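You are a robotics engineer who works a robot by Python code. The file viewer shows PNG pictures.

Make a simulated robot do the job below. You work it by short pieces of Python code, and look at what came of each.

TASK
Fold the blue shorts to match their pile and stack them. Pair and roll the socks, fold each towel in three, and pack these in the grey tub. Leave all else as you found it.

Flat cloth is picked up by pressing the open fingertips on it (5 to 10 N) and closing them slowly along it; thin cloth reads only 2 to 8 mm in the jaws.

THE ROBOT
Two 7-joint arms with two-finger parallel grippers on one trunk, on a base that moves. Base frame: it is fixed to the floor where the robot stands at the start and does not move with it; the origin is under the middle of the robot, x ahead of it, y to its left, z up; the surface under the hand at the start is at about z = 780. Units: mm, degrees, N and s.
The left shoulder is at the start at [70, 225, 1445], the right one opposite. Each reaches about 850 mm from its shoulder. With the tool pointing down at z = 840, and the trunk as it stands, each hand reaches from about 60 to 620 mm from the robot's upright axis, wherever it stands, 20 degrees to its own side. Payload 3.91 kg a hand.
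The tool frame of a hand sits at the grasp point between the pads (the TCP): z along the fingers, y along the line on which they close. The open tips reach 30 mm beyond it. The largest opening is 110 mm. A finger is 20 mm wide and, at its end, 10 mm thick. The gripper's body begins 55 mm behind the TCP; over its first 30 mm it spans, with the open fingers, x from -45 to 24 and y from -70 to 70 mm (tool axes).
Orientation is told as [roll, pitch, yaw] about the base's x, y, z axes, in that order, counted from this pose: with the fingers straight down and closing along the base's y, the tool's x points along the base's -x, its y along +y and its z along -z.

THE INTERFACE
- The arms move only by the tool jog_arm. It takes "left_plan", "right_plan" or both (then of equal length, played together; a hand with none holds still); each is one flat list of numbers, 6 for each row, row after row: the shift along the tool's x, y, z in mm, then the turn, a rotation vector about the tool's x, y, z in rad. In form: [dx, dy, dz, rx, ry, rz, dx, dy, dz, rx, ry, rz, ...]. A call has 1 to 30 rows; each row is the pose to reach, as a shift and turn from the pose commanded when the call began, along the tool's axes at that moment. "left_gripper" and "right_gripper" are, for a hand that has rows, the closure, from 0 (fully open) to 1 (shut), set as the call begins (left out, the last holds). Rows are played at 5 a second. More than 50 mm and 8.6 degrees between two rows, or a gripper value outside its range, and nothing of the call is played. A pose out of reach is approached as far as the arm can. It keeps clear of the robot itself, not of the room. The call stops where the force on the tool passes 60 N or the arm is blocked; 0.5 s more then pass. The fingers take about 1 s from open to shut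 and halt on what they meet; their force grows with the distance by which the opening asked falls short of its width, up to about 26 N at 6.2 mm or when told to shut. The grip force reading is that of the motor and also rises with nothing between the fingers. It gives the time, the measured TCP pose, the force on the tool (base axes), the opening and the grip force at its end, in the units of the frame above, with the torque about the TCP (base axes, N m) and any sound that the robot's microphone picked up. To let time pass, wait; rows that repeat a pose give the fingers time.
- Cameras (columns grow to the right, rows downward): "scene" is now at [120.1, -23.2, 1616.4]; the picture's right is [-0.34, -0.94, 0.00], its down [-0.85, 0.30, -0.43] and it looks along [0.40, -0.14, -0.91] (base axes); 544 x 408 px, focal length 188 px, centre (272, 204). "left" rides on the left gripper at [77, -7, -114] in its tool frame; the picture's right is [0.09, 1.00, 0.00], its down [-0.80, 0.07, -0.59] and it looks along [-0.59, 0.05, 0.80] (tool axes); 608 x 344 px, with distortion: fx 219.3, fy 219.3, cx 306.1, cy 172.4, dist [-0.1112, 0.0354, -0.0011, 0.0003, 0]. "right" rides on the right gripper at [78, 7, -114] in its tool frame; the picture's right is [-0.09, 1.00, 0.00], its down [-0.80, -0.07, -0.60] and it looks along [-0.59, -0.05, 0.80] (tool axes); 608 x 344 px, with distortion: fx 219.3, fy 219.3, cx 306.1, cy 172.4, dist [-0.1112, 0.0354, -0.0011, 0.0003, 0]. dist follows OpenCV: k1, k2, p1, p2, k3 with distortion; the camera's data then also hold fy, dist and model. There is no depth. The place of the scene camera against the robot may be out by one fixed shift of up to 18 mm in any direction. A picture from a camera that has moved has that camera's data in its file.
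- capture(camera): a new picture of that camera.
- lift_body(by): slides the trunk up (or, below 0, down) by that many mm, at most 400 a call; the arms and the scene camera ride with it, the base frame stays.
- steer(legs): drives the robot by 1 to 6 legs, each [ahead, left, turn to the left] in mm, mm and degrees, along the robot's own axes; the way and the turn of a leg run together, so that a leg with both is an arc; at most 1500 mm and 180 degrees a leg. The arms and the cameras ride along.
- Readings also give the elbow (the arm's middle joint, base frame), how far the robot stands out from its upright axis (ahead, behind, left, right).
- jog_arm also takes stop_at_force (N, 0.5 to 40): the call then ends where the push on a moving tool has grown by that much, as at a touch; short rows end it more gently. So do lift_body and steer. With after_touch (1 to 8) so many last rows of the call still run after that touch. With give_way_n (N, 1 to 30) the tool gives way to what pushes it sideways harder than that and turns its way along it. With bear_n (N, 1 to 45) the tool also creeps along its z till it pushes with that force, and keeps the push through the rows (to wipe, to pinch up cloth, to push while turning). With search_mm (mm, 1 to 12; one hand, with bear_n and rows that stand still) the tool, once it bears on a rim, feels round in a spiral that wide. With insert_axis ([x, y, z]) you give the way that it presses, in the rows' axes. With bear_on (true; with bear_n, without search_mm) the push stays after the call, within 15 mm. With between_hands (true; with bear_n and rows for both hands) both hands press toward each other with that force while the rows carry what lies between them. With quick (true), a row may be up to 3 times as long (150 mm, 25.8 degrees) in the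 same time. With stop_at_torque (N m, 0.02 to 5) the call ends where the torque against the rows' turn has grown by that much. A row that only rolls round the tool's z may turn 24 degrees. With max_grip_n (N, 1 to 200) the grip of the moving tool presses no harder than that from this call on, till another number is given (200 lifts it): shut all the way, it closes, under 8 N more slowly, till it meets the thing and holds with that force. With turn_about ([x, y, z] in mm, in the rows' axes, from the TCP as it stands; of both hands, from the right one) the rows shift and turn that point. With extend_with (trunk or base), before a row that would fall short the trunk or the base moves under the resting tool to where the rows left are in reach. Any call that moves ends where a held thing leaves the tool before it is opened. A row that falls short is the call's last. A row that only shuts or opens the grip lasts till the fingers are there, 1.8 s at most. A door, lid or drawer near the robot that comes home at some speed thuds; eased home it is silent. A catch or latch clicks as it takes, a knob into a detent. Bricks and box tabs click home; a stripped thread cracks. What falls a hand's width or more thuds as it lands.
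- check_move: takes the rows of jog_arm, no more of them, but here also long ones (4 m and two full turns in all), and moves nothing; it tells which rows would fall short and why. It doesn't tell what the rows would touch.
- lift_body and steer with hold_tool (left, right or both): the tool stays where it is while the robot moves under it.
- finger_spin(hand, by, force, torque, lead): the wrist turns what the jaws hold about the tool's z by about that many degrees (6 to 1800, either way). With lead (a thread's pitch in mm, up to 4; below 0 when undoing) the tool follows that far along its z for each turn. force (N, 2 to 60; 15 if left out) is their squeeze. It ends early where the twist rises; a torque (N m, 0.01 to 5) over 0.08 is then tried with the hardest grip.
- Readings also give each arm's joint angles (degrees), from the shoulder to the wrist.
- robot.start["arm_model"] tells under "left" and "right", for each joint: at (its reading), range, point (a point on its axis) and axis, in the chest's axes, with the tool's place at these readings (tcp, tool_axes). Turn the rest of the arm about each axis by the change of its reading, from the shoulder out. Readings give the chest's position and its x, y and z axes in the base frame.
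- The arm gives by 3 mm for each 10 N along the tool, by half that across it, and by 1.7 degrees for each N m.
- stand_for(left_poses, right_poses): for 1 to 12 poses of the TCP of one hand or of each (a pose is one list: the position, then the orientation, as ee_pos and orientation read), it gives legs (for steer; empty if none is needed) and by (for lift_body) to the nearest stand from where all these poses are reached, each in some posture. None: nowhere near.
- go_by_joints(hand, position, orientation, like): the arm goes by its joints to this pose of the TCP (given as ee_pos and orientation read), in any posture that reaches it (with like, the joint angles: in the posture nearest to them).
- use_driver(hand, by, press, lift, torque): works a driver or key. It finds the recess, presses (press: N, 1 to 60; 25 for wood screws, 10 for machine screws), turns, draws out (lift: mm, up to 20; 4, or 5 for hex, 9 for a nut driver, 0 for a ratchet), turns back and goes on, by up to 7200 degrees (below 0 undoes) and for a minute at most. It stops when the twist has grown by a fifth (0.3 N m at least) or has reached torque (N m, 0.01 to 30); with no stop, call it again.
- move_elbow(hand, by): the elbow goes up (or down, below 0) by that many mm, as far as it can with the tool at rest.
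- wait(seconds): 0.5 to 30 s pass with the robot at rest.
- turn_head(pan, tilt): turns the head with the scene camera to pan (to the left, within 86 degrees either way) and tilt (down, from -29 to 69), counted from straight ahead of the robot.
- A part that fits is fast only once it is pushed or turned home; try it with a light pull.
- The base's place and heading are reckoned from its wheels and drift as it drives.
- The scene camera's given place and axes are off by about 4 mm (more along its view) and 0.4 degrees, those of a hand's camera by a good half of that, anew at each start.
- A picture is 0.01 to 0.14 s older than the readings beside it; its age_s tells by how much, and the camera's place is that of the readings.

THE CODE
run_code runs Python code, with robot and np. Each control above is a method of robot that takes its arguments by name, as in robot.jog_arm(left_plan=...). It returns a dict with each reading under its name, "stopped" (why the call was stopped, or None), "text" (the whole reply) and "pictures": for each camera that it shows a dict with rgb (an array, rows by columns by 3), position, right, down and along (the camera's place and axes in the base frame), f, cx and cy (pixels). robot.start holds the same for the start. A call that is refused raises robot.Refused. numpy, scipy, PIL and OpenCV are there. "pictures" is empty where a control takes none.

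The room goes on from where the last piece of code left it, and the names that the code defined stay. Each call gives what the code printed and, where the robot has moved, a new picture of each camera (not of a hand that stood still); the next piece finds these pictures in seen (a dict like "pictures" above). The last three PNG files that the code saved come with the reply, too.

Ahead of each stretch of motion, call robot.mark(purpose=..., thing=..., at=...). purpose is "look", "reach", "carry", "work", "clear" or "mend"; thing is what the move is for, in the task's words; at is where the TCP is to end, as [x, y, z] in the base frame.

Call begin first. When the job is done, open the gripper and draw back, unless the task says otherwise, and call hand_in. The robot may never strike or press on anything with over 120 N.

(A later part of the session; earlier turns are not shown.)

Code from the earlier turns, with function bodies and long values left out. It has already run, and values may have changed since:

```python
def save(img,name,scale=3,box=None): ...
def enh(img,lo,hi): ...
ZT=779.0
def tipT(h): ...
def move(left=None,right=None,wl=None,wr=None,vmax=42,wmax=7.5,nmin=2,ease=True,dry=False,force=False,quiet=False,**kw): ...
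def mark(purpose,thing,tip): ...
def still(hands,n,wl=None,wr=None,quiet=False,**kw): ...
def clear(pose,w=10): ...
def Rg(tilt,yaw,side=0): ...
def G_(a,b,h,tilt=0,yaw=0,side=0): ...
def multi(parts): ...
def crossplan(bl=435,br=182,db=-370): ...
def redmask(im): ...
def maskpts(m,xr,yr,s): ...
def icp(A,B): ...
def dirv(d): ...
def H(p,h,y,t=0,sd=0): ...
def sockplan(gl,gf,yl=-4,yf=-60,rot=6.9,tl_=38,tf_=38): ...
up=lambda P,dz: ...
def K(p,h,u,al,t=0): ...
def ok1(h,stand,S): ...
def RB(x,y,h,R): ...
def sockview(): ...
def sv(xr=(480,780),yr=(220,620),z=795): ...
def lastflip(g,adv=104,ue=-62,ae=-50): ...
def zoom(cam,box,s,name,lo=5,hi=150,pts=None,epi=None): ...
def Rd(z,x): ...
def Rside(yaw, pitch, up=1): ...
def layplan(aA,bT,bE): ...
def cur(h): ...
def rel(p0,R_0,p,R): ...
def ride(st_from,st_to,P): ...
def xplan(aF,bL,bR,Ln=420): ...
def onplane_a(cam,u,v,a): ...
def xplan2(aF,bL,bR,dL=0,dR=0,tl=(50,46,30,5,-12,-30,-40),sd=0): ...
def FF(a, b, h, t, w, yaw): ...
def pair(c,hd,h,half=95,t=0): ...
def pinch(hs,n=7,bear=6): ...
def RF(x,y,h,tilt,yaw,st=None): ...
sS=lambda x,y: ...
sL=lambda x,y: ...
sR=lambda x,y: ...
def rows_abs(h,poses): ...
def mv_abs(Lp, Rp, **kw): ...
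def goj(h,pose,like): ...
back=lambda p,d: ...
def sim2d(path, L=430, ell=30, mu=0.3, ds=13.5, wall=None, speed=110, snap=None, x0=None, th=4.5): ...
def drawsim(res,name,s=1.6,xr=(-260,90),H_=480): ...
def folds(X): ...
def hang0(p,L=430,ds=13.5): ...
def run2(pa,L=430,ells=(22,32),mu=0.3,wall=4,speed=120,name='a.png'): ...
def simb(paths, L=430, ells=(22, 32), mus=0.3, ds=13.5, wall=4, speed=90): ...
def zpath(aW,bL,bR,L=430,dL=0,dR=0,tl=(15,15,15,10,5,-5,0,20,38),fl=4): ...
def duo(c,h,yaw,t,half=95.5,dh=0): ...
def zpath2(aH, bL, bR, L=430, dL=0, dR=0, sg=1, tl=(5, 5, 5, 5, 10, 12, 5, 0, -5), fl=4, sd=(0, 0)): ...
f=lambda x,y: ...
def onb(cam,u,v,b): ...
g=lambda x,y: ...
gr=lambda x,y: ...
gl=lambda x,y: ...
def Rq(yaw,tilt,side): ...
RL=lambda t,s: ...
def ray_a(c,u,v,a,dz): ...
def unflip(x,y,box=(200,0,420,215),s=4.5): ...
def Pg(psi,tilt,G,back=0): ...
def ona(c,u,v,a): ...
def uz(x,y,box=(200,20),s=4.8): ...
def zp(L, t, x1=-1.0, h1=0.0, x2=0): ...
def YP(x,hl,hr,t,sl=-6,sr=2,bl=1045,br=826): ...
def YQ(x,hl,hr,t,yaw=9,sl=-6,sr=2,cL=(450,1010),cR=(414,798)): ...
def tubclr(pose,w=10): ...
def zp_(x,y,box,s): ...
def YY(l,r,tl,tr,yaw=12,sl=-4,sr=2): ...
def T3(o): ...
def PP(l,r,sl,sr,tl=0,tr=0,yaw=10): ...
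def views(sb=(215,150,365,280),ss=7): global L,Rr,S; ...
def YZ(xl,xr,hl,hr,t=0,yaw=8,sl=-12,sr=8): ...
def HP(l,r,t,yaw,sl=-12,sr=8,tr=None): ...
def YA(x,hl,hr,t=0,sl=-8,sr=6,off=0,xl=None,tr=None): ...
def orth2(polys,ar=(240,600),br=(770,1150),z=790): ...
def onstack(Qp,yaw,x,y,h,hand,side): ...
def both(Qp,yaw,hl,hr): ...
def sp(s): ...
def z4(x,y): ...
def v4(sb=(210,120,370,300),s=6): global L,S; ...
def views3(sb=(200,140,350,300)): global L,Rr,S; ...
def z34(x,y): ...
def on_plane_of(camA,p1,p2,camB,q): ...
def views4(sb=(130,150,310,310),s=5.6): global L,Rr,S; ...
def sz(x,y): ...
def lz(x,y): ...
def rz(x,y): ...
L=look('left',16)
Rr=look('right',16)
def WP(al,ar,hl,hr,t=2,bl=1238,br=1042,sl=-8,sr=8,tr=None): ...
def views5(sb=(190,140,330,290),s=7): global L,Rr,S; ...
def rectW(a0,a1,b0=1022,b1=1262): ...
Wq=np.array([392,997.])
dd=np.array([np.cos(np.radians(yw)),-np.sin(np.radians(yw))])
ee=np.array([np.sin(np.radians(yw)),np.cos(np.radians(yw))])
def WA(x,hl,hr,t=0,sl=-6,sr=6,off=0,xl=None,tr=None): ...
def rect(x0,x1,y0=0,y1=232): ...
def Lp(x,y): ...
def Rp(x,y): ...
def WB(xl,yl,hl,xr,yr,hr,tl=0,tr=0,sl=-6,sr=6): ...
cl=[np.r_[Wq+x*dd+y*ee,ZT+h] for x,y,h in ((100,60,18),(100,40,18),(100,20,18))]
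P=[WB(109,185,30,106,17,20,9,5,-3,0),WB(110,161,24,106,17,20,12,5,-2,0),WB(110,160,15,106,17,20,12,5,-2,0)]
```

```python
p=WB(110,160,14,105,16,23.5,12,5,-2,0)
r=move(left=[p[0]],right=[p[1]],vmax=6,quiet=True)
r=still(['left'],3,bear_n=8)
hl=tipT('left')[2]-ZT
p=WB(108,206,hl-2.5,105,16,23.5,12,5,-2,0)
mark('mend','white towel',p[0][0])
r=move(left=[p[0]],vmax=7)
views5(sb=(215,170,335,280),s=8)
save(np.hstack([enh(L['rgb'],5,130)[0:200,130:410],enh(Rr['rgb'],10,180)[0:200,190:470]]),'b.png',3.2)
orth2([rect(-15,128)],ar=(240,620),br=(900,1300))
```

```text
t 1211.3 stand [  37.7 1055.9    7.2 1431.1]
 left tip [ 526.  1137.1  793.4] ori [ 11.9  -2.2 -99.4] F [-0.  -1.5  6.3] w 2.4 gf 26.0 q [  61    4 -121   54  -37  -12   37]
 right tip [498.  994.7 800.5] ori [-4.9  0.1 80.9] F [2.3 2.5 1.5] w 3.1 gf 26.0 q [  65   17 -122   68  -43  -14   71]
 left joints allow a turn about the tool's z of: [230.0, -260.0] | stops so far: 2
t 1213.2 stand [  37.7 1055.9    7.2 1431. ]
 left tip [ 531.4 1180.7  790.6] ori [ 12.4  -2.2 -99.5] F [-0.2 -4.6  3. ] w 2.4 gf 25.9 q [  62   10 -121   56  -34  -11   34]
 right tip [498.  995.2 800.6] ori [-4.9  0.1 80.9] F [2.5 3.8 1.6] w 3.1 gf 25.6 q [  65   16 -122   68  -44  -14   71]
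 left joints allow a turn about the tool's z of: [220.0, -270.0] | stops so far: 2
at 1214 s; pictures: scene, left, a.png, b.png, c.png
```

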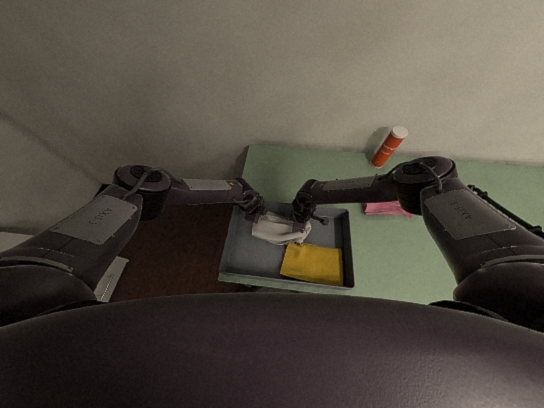

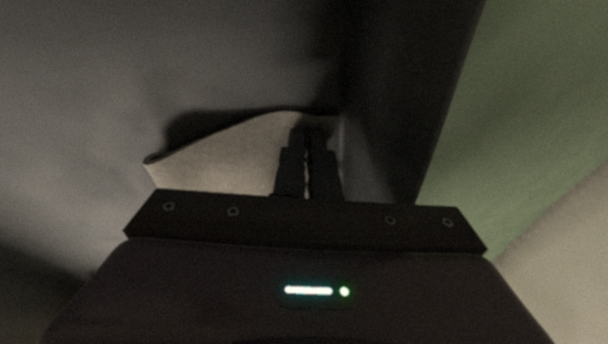

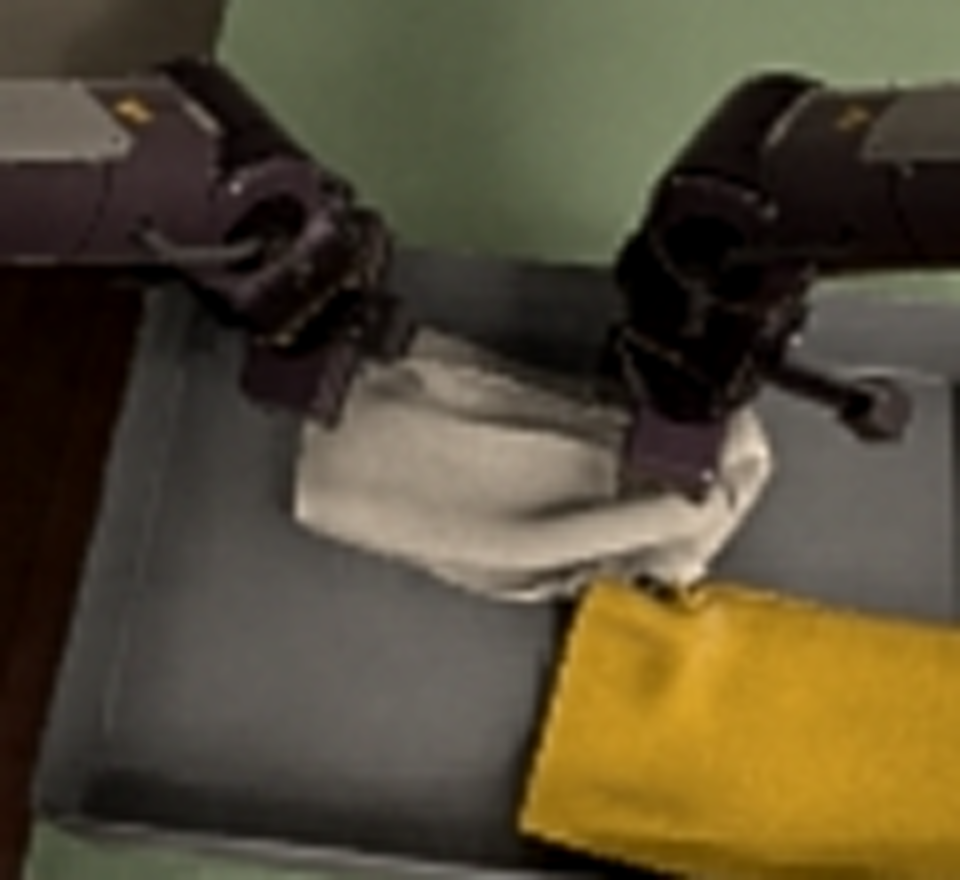

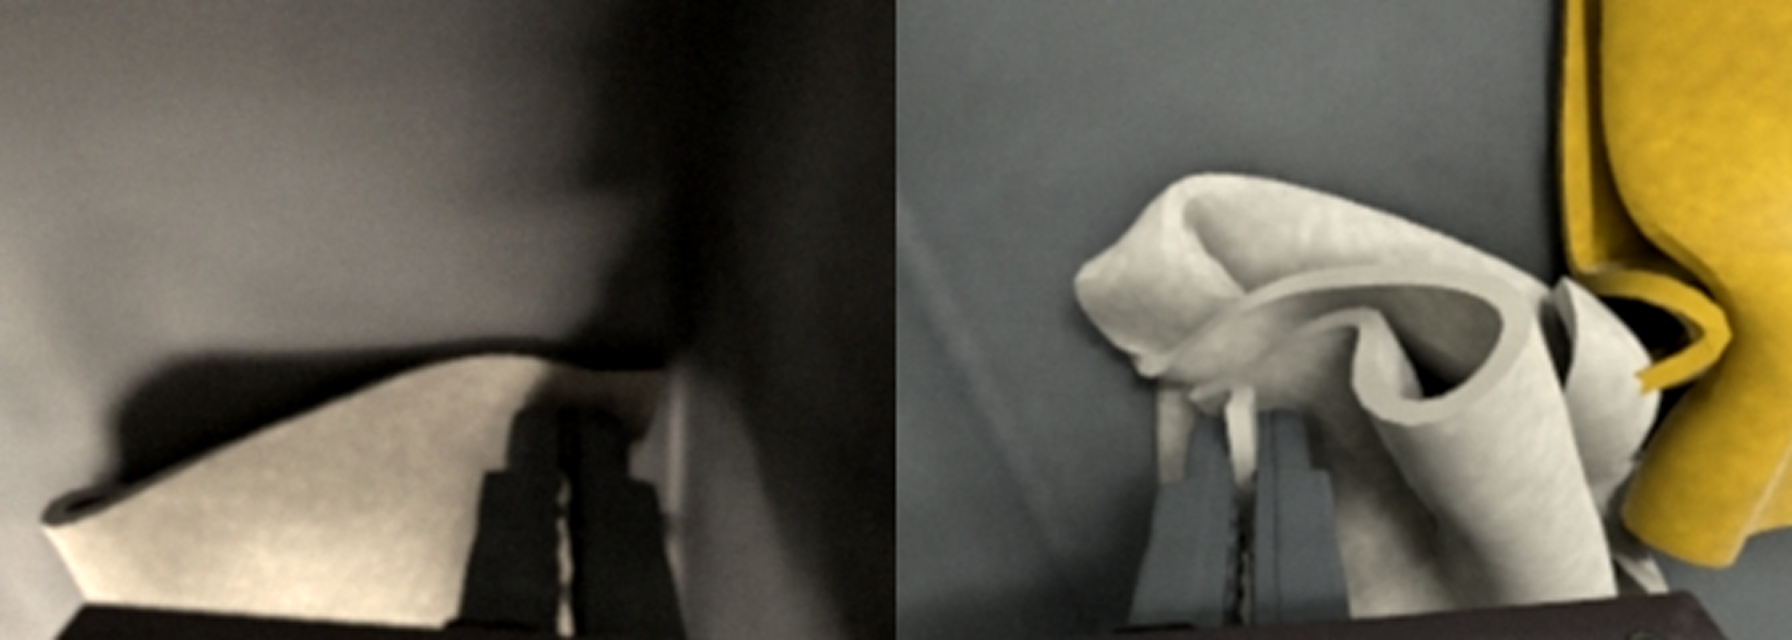

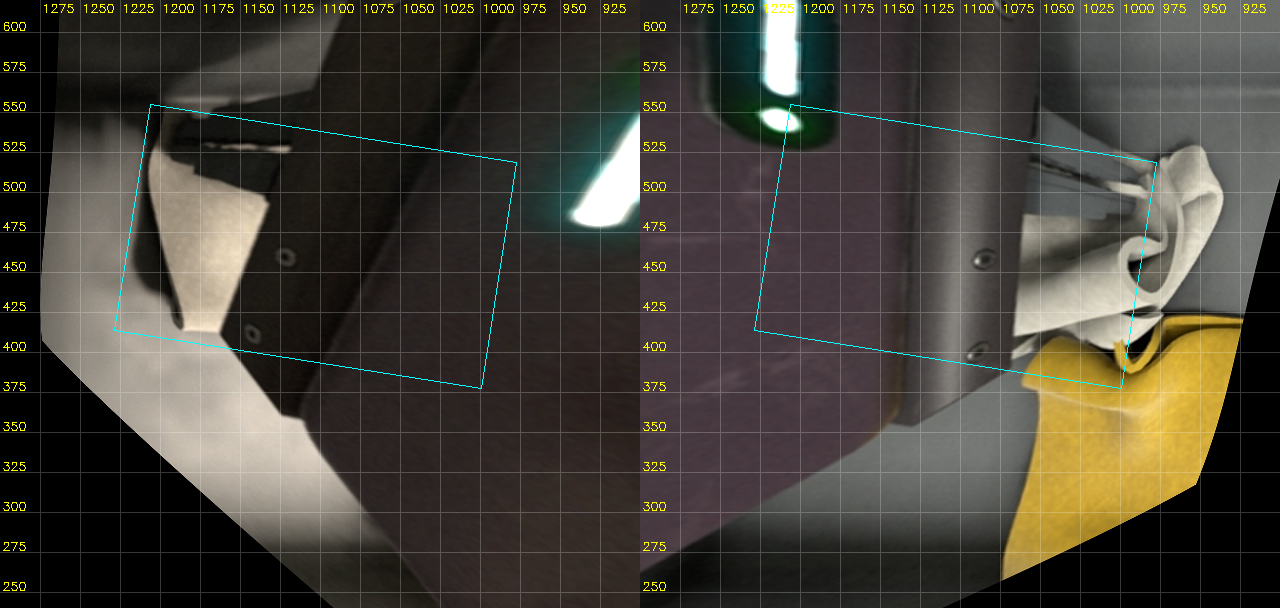

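```python
mark('mend','white towel',WB(108,208,40,100,64,18.5)[1][0])
p=WB(108,207,36,105,16,18,10,5,-2,0)
r=move(left=[p[0]],right=[p[1]],vmax=14,quiet=True)
p=WB(108,212,44,104,64,17.5,8,5,-2,0)
r=move(left=[p[0]],right=[p[1]],vmax=8)
views5(sb=(215,170,335,280),s=8)
save(np.hstack([enh(L['rgb'],5,130)[0:200,130:410],enh(Rr['rgb'],10,180)[0:200,190:470]]),'b.png',3.2)
orth2([rect(-15,128)],ar=(240,620),br=(900,1300))
```

```text
t 1216.4 stand [  37.7 1055.9    7.2 1430.6]
 left tip [ 532.3 1190.1  822.5] ori [  7.8  -1.5 -99.1] F [ 0.  -1.6 -1.8] w 2.4 gf 26.0 q [  66   11 -119   59  -42   -8   35]
 right tip [ 505.4 1042.   798. ] ori [-5.   0.4 80.9] F [ 2.1 -4.  10.3] w 3.1 gf 26.4 q [  63    8 -122   59  -46  -12   73]
 left joints allow a turn about the tool's z of: [230.0, -270.0] | right joints allow a turn about the tool's z of: [240.0, -260.0] | stops so far: 2
at 1217 s; pictures: scene, right, left, a.png, b.png, c.png
```

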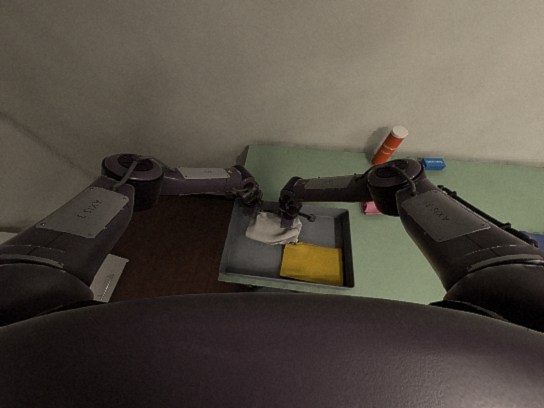

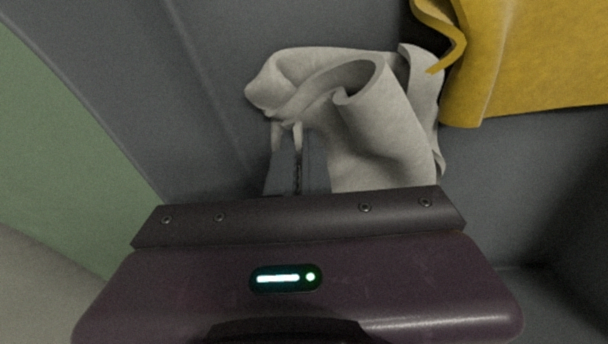

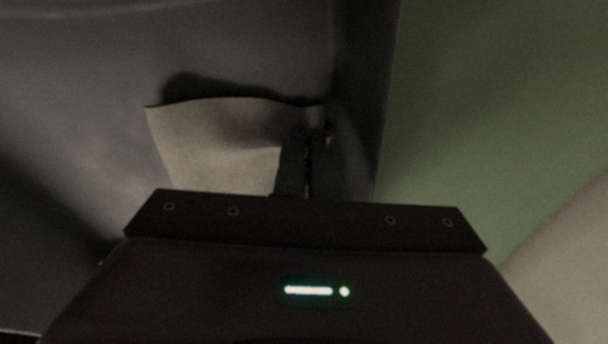

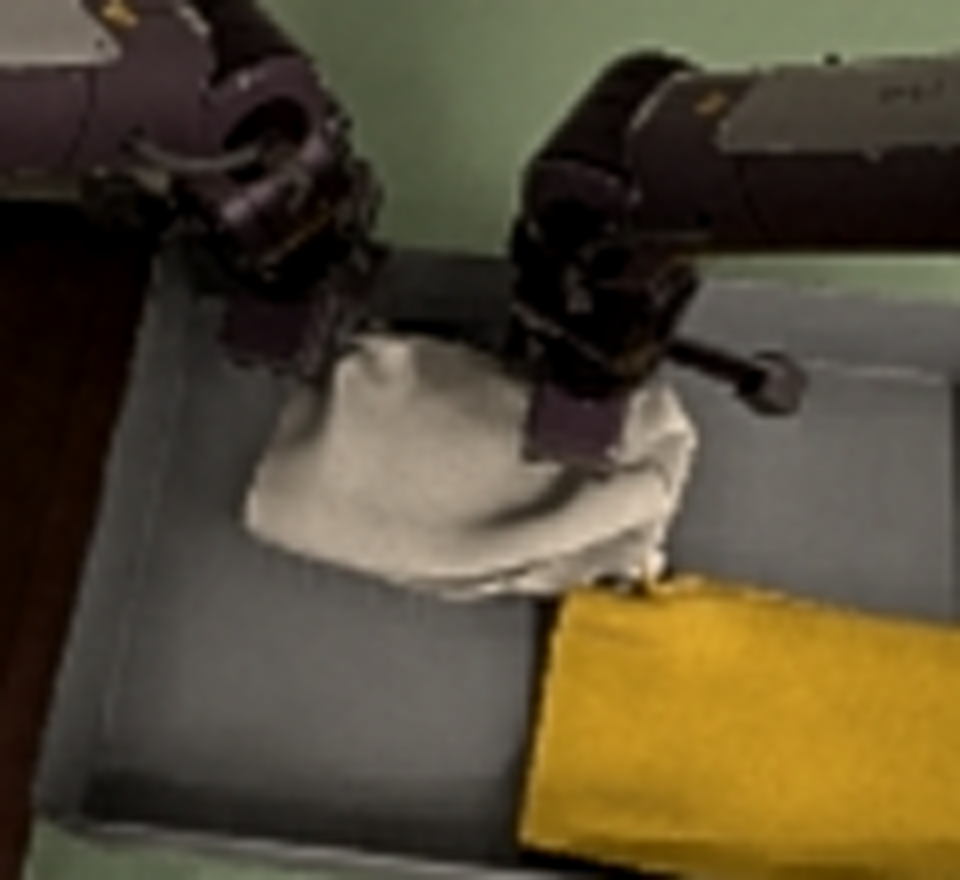

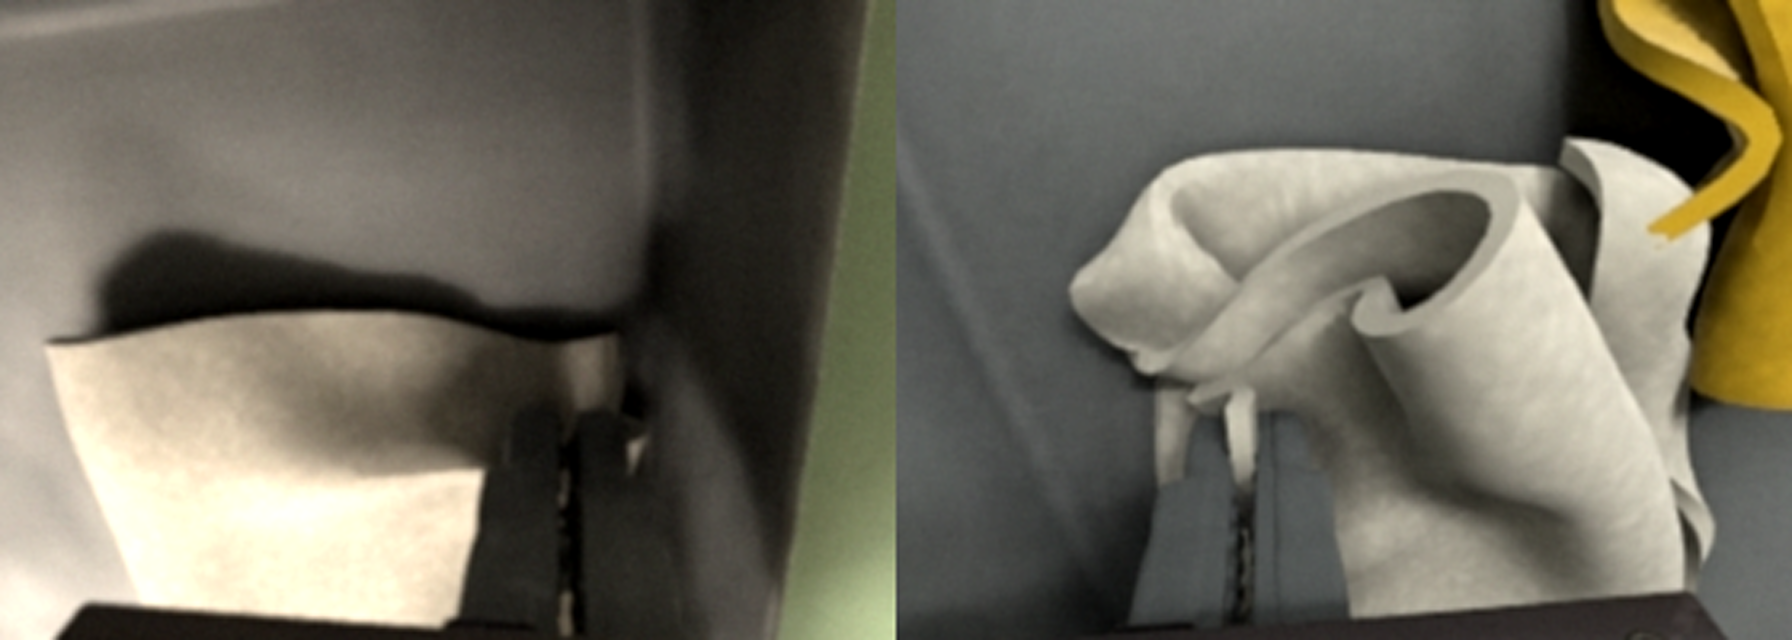

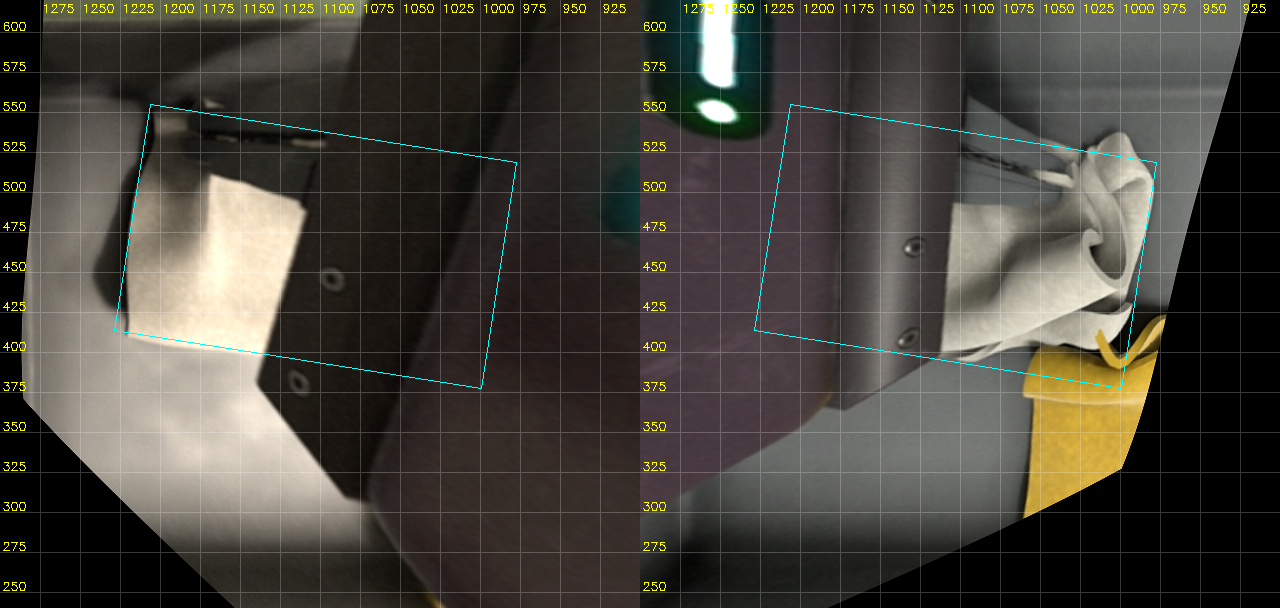

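```python
P=[WB(100,209,90,92,40,80,4,3,-5,4),WB(105,208,200,100,20,185,0,0),WB(150,206,306,150,18,290,0,0)]
mark('mend','white towel',P[-1][1][0])
r=move(left=[p[0] for p in P],right=[p[1] for p in P],vmax=24)
views5(sb=(215,150,335,270),s=8)
save(np.hstack([enh(L['rgb'],5,150)[10:170,200:370],enh(Rr['rgb'],10,200)[10:170,260:430]]),'b.png',5.2)
orth2([rect(-15,128)],ar=(240,620),br=(900,1300))
```

```text
t 1219.7 stand [  37.7 1055.9    7.2 1432.7]
 left tip [ 573.9 1177.7 1085.3] ori [  0.   -6.2 -99. ] F [-0.9 -3.5 -2.5] w 2.4 gf 26.1 q [  94   17 -106   74  -72   12   42]
 right tip [ 541.7  990.7 1064.2] ori [-0.1 -6.4 81.4] F [ 1.8  2.7 -3. ] w 3.1 gf 25.4 q [  94   36 -110   98  -66    2   78]
 left joints allow a turn about the tool's z of: [240.0, -130.0] | right joints allow a turn about the tool's z of: [100.0, -260.0] | stops so far: 2
at 1221 s; pictures: scene, right, left, a.png, b.png, c.png
```

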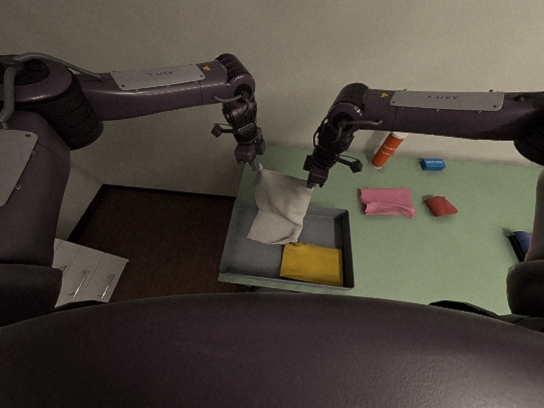

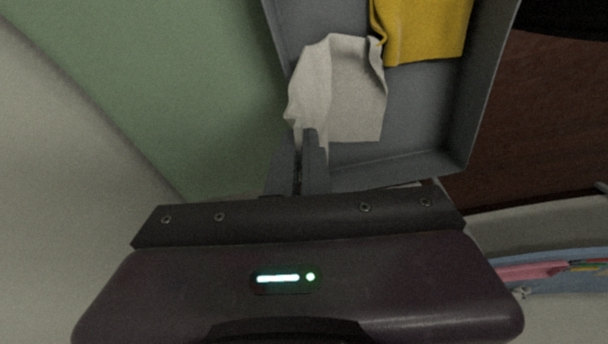

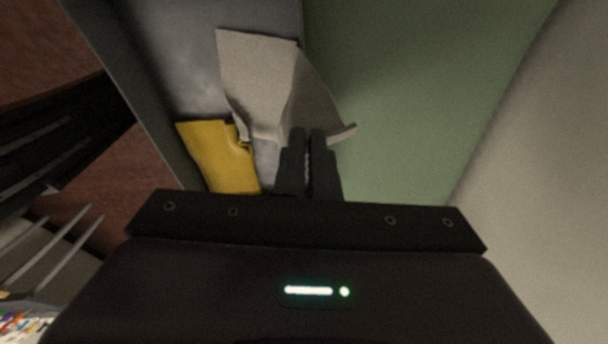

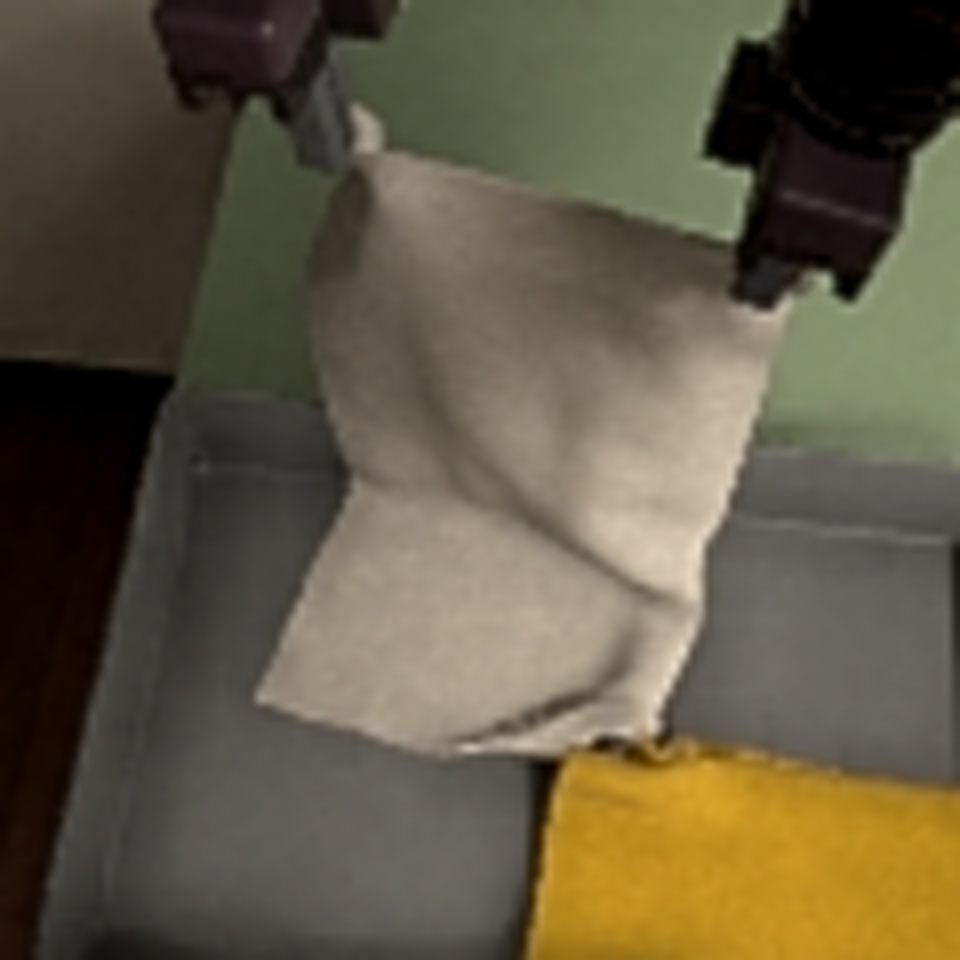

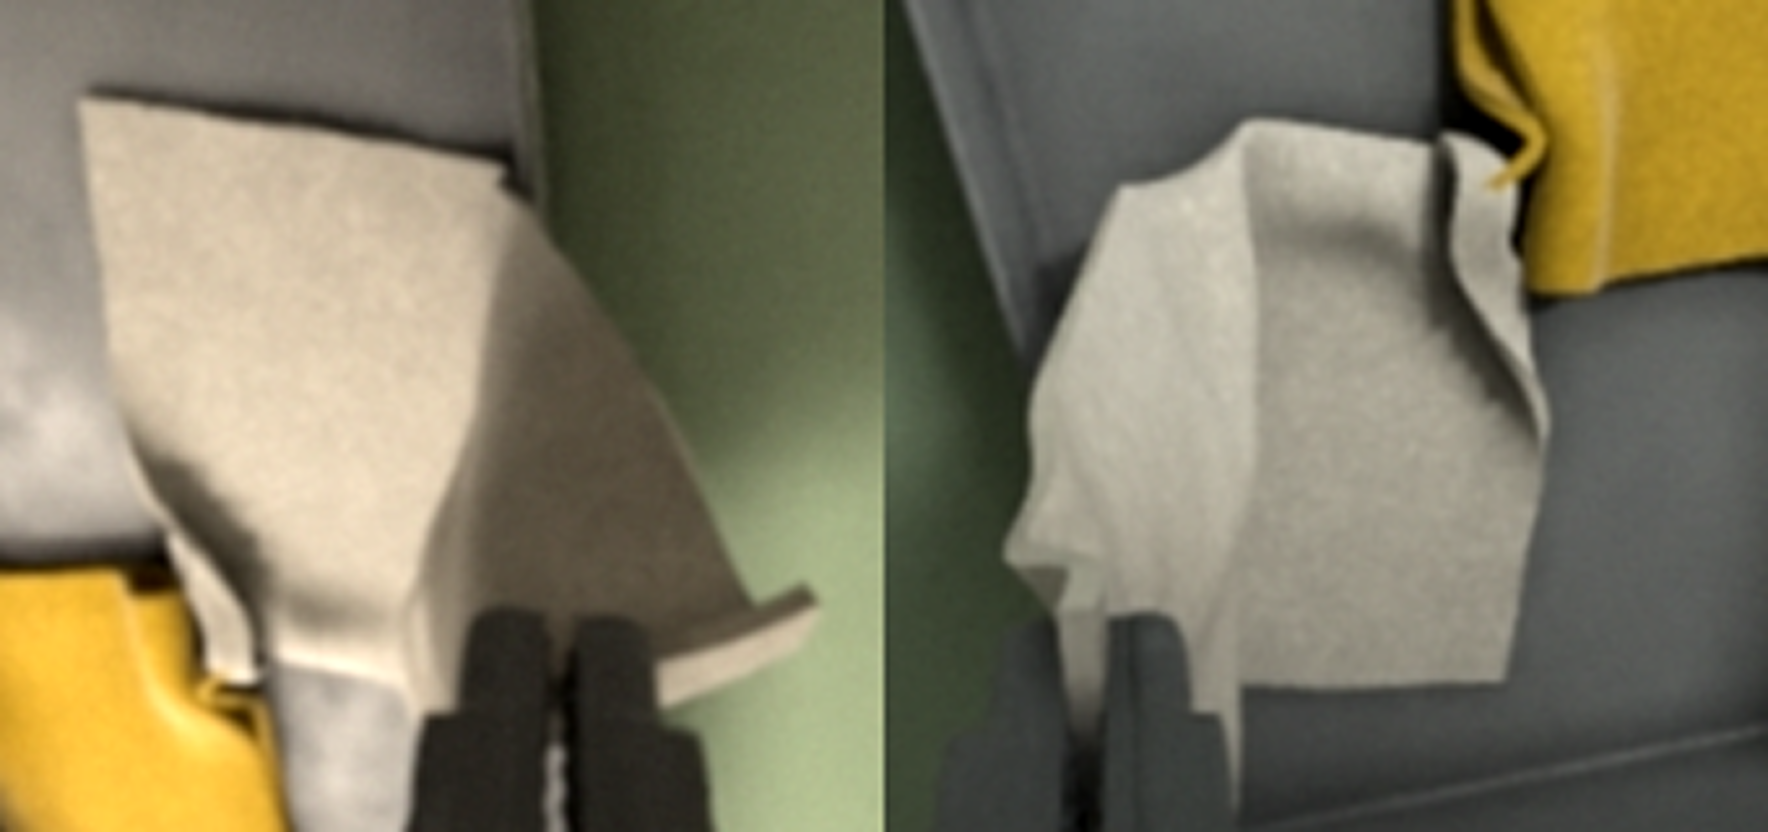

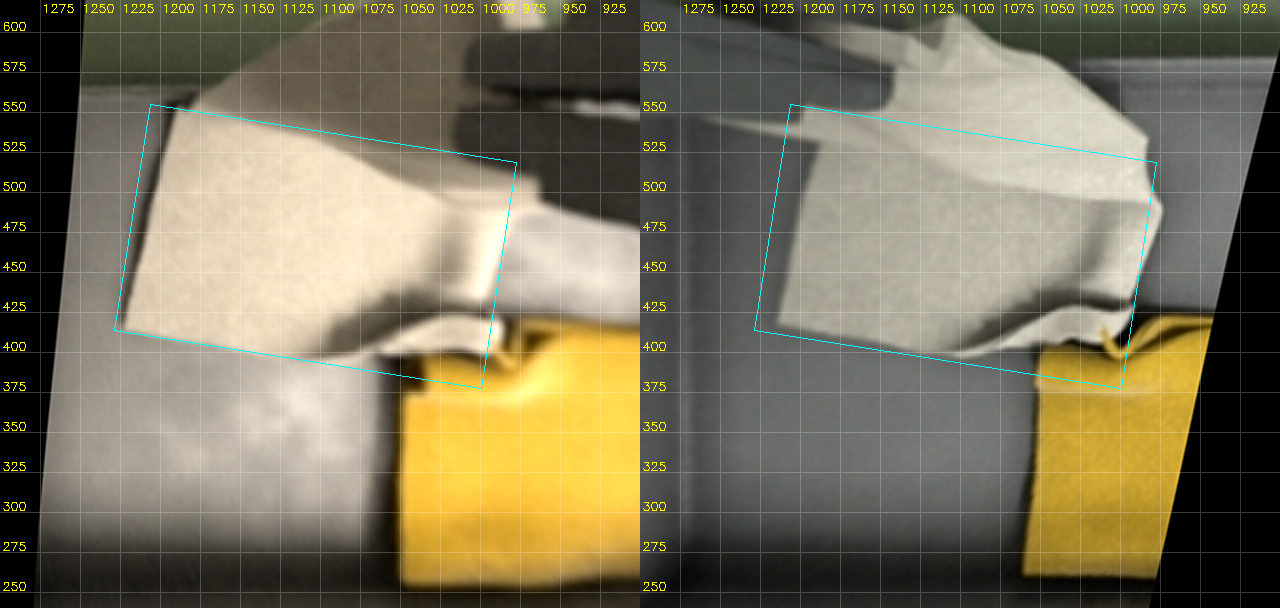

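```python
P=[WB(156,203,294,182,19,252,0,3)]
mark('work','white towel',P[-1][1][0])
r=move(left=[p[0] for p in P],right=[p[1] for p in P],vmax=14)
views5(sb=(215,150,335,270),s=8)
save(np.hstack([enh(L['rgb'],5,150)[10:170,200:370],enh(Rr['rgb'],10,200)[10:170,260:430]]),'b.png',5.2)
orth2([rect(-15,128)],ar=(240,620),br=(900,1300))
```

```text
t 1223.0 stand [  37.7 1055.9    7.2 1432.7]
 left tip [ 577.4 1174.5 1073. ] ori [  0.   -6.2 -99. ] F [ 1.  -5.3 -3.5] w 2.4 gf 26.2 q [  92   16 -107   72  -71   12   41]
 right tip [ 574.3  988.1 1030.8] ori [-2.7 -6.1 81.4] F [0.5 1.7 0.2] w 3.1 gf 25.8 q [  91   33 -112   90  -62    0   73]
 left joints allow a turn about the tool's z of: [240.0, -140.0] | right joints allow a turn about the tool's z of: [110.0, -260.0] | stops so far: 2
at 1223 s; pictures: scene, right, left, a.png, b.png, c.png
```

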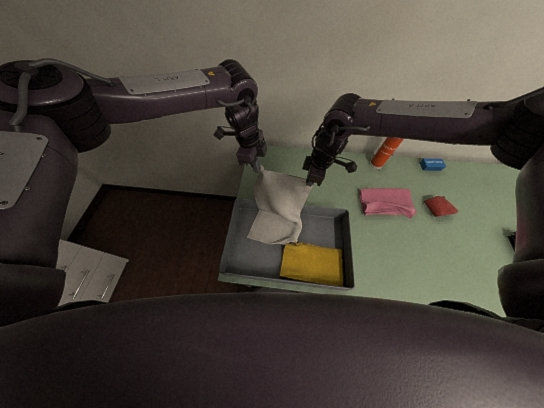

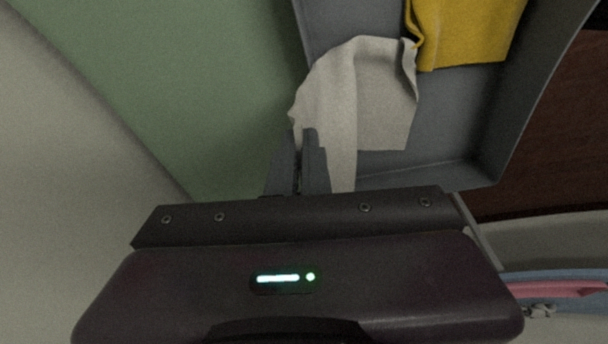

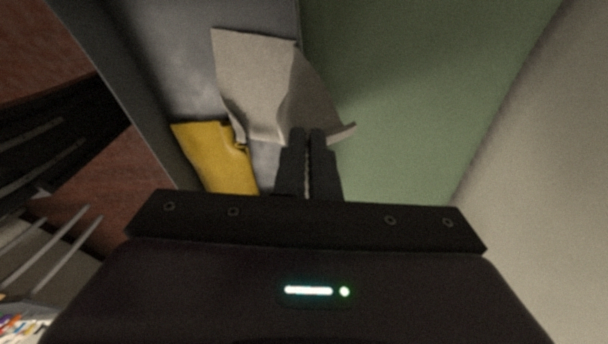

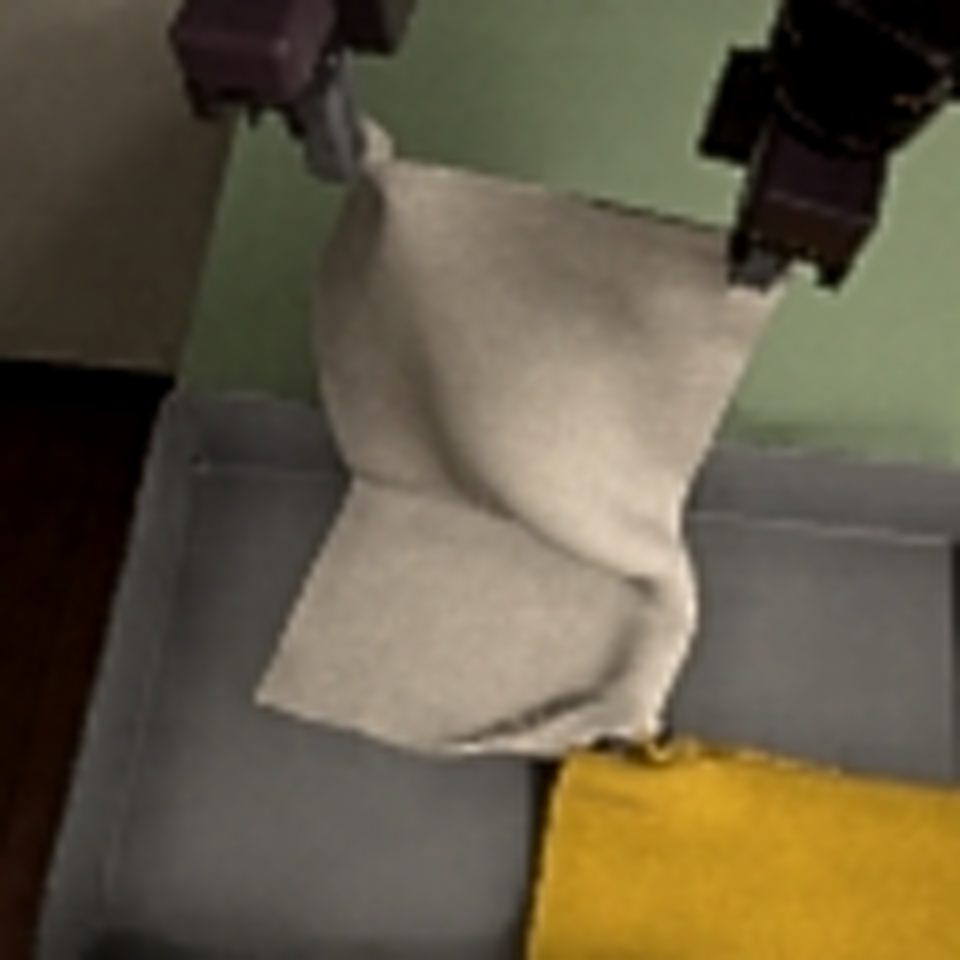

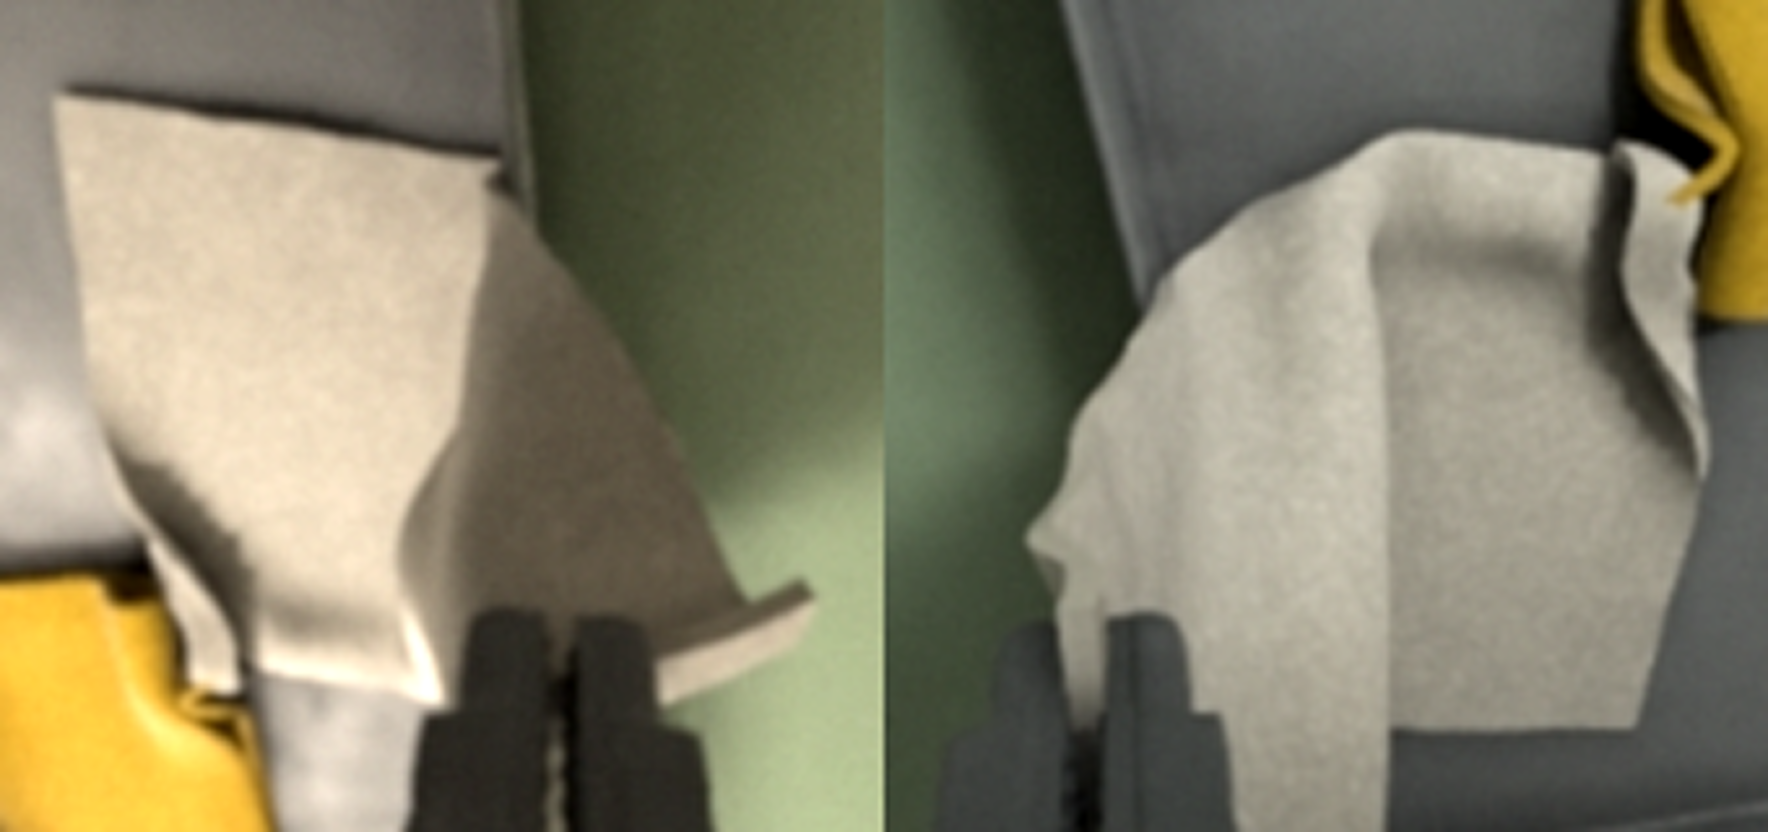

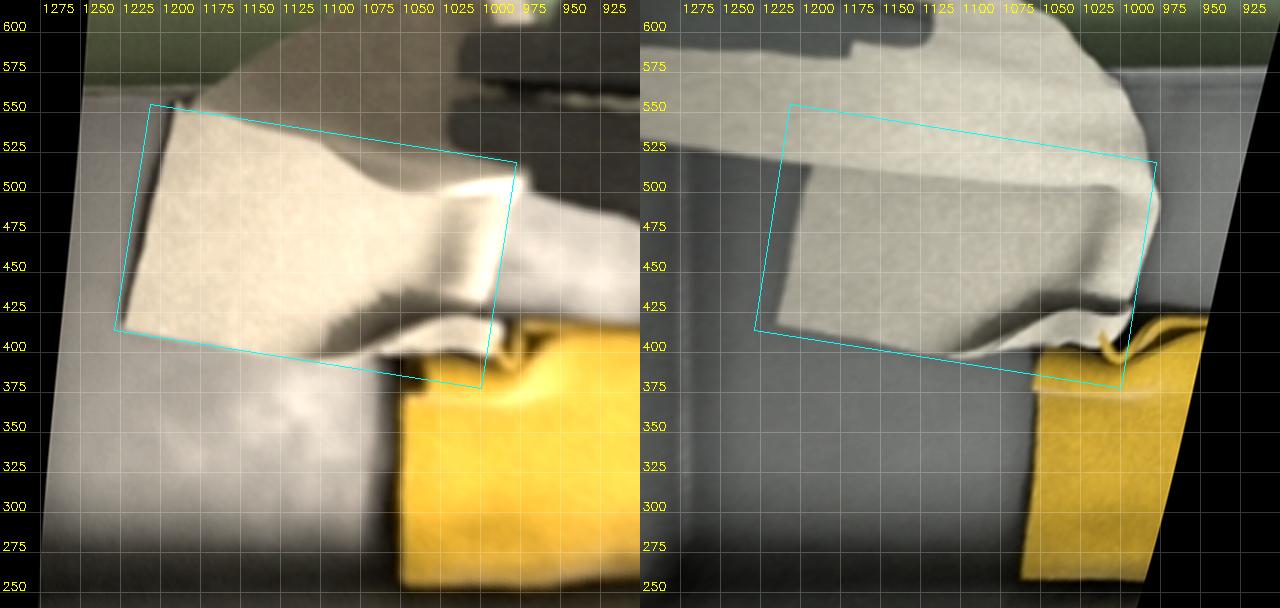

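```python
yw=14;dd=np.array([np.cos(np.radians(yw)),-np.sin(np.radians(yw))]);ee=np.array([-dd[1],dd[0]]);Wq=np.array([359.,1003.])
P=[WB(140,209,302,138,21,284,0,0),WB(100,209,296,98,21,279,0,0)]
mark('work','white towel',P[-1][1][0])
r=move(left=[p[0] for p in P],right=[p[1] for p in P],vmax=16)
views5(sb=(215,150,335,270),s=8)
save(np.hstack([enh(L['rgb'],5,150)[10:170,220:390],enh(Rr['rgb'],10,200)[10:170,230:400]]),'b.png',5.2)
orth2([rect(0,144)],ar=(240,620),br=(900,1300))
```

```text
t 1225.5 stand [  37.7 1055.9    7.2 1431.6]
 left tip [ 506.9 1182.1 1074.9] ori [  -0.3   -5.9 -104. ] F [-0.4 -2.  -3.5] w 2.4 gf 26.3 q [  94   25 -106   92  -71    7   46]
 right tip [ 459.4 1000.4 1057.3] ori [-0.1 -5.8 75.8] F [1.9 0.6 1. ] w 3.1 gf 26.1 q [  93   38 -109  114  -67   -6   96]
 left joints allow a turn about the tool's z of: [240.0, -130.0] | right joints allow a turn about the tool's z of: [80.0, -280.0] | stops so far: 2
at 1227 s; pictures: scene, right, left, a.png, b.png, c.png
```

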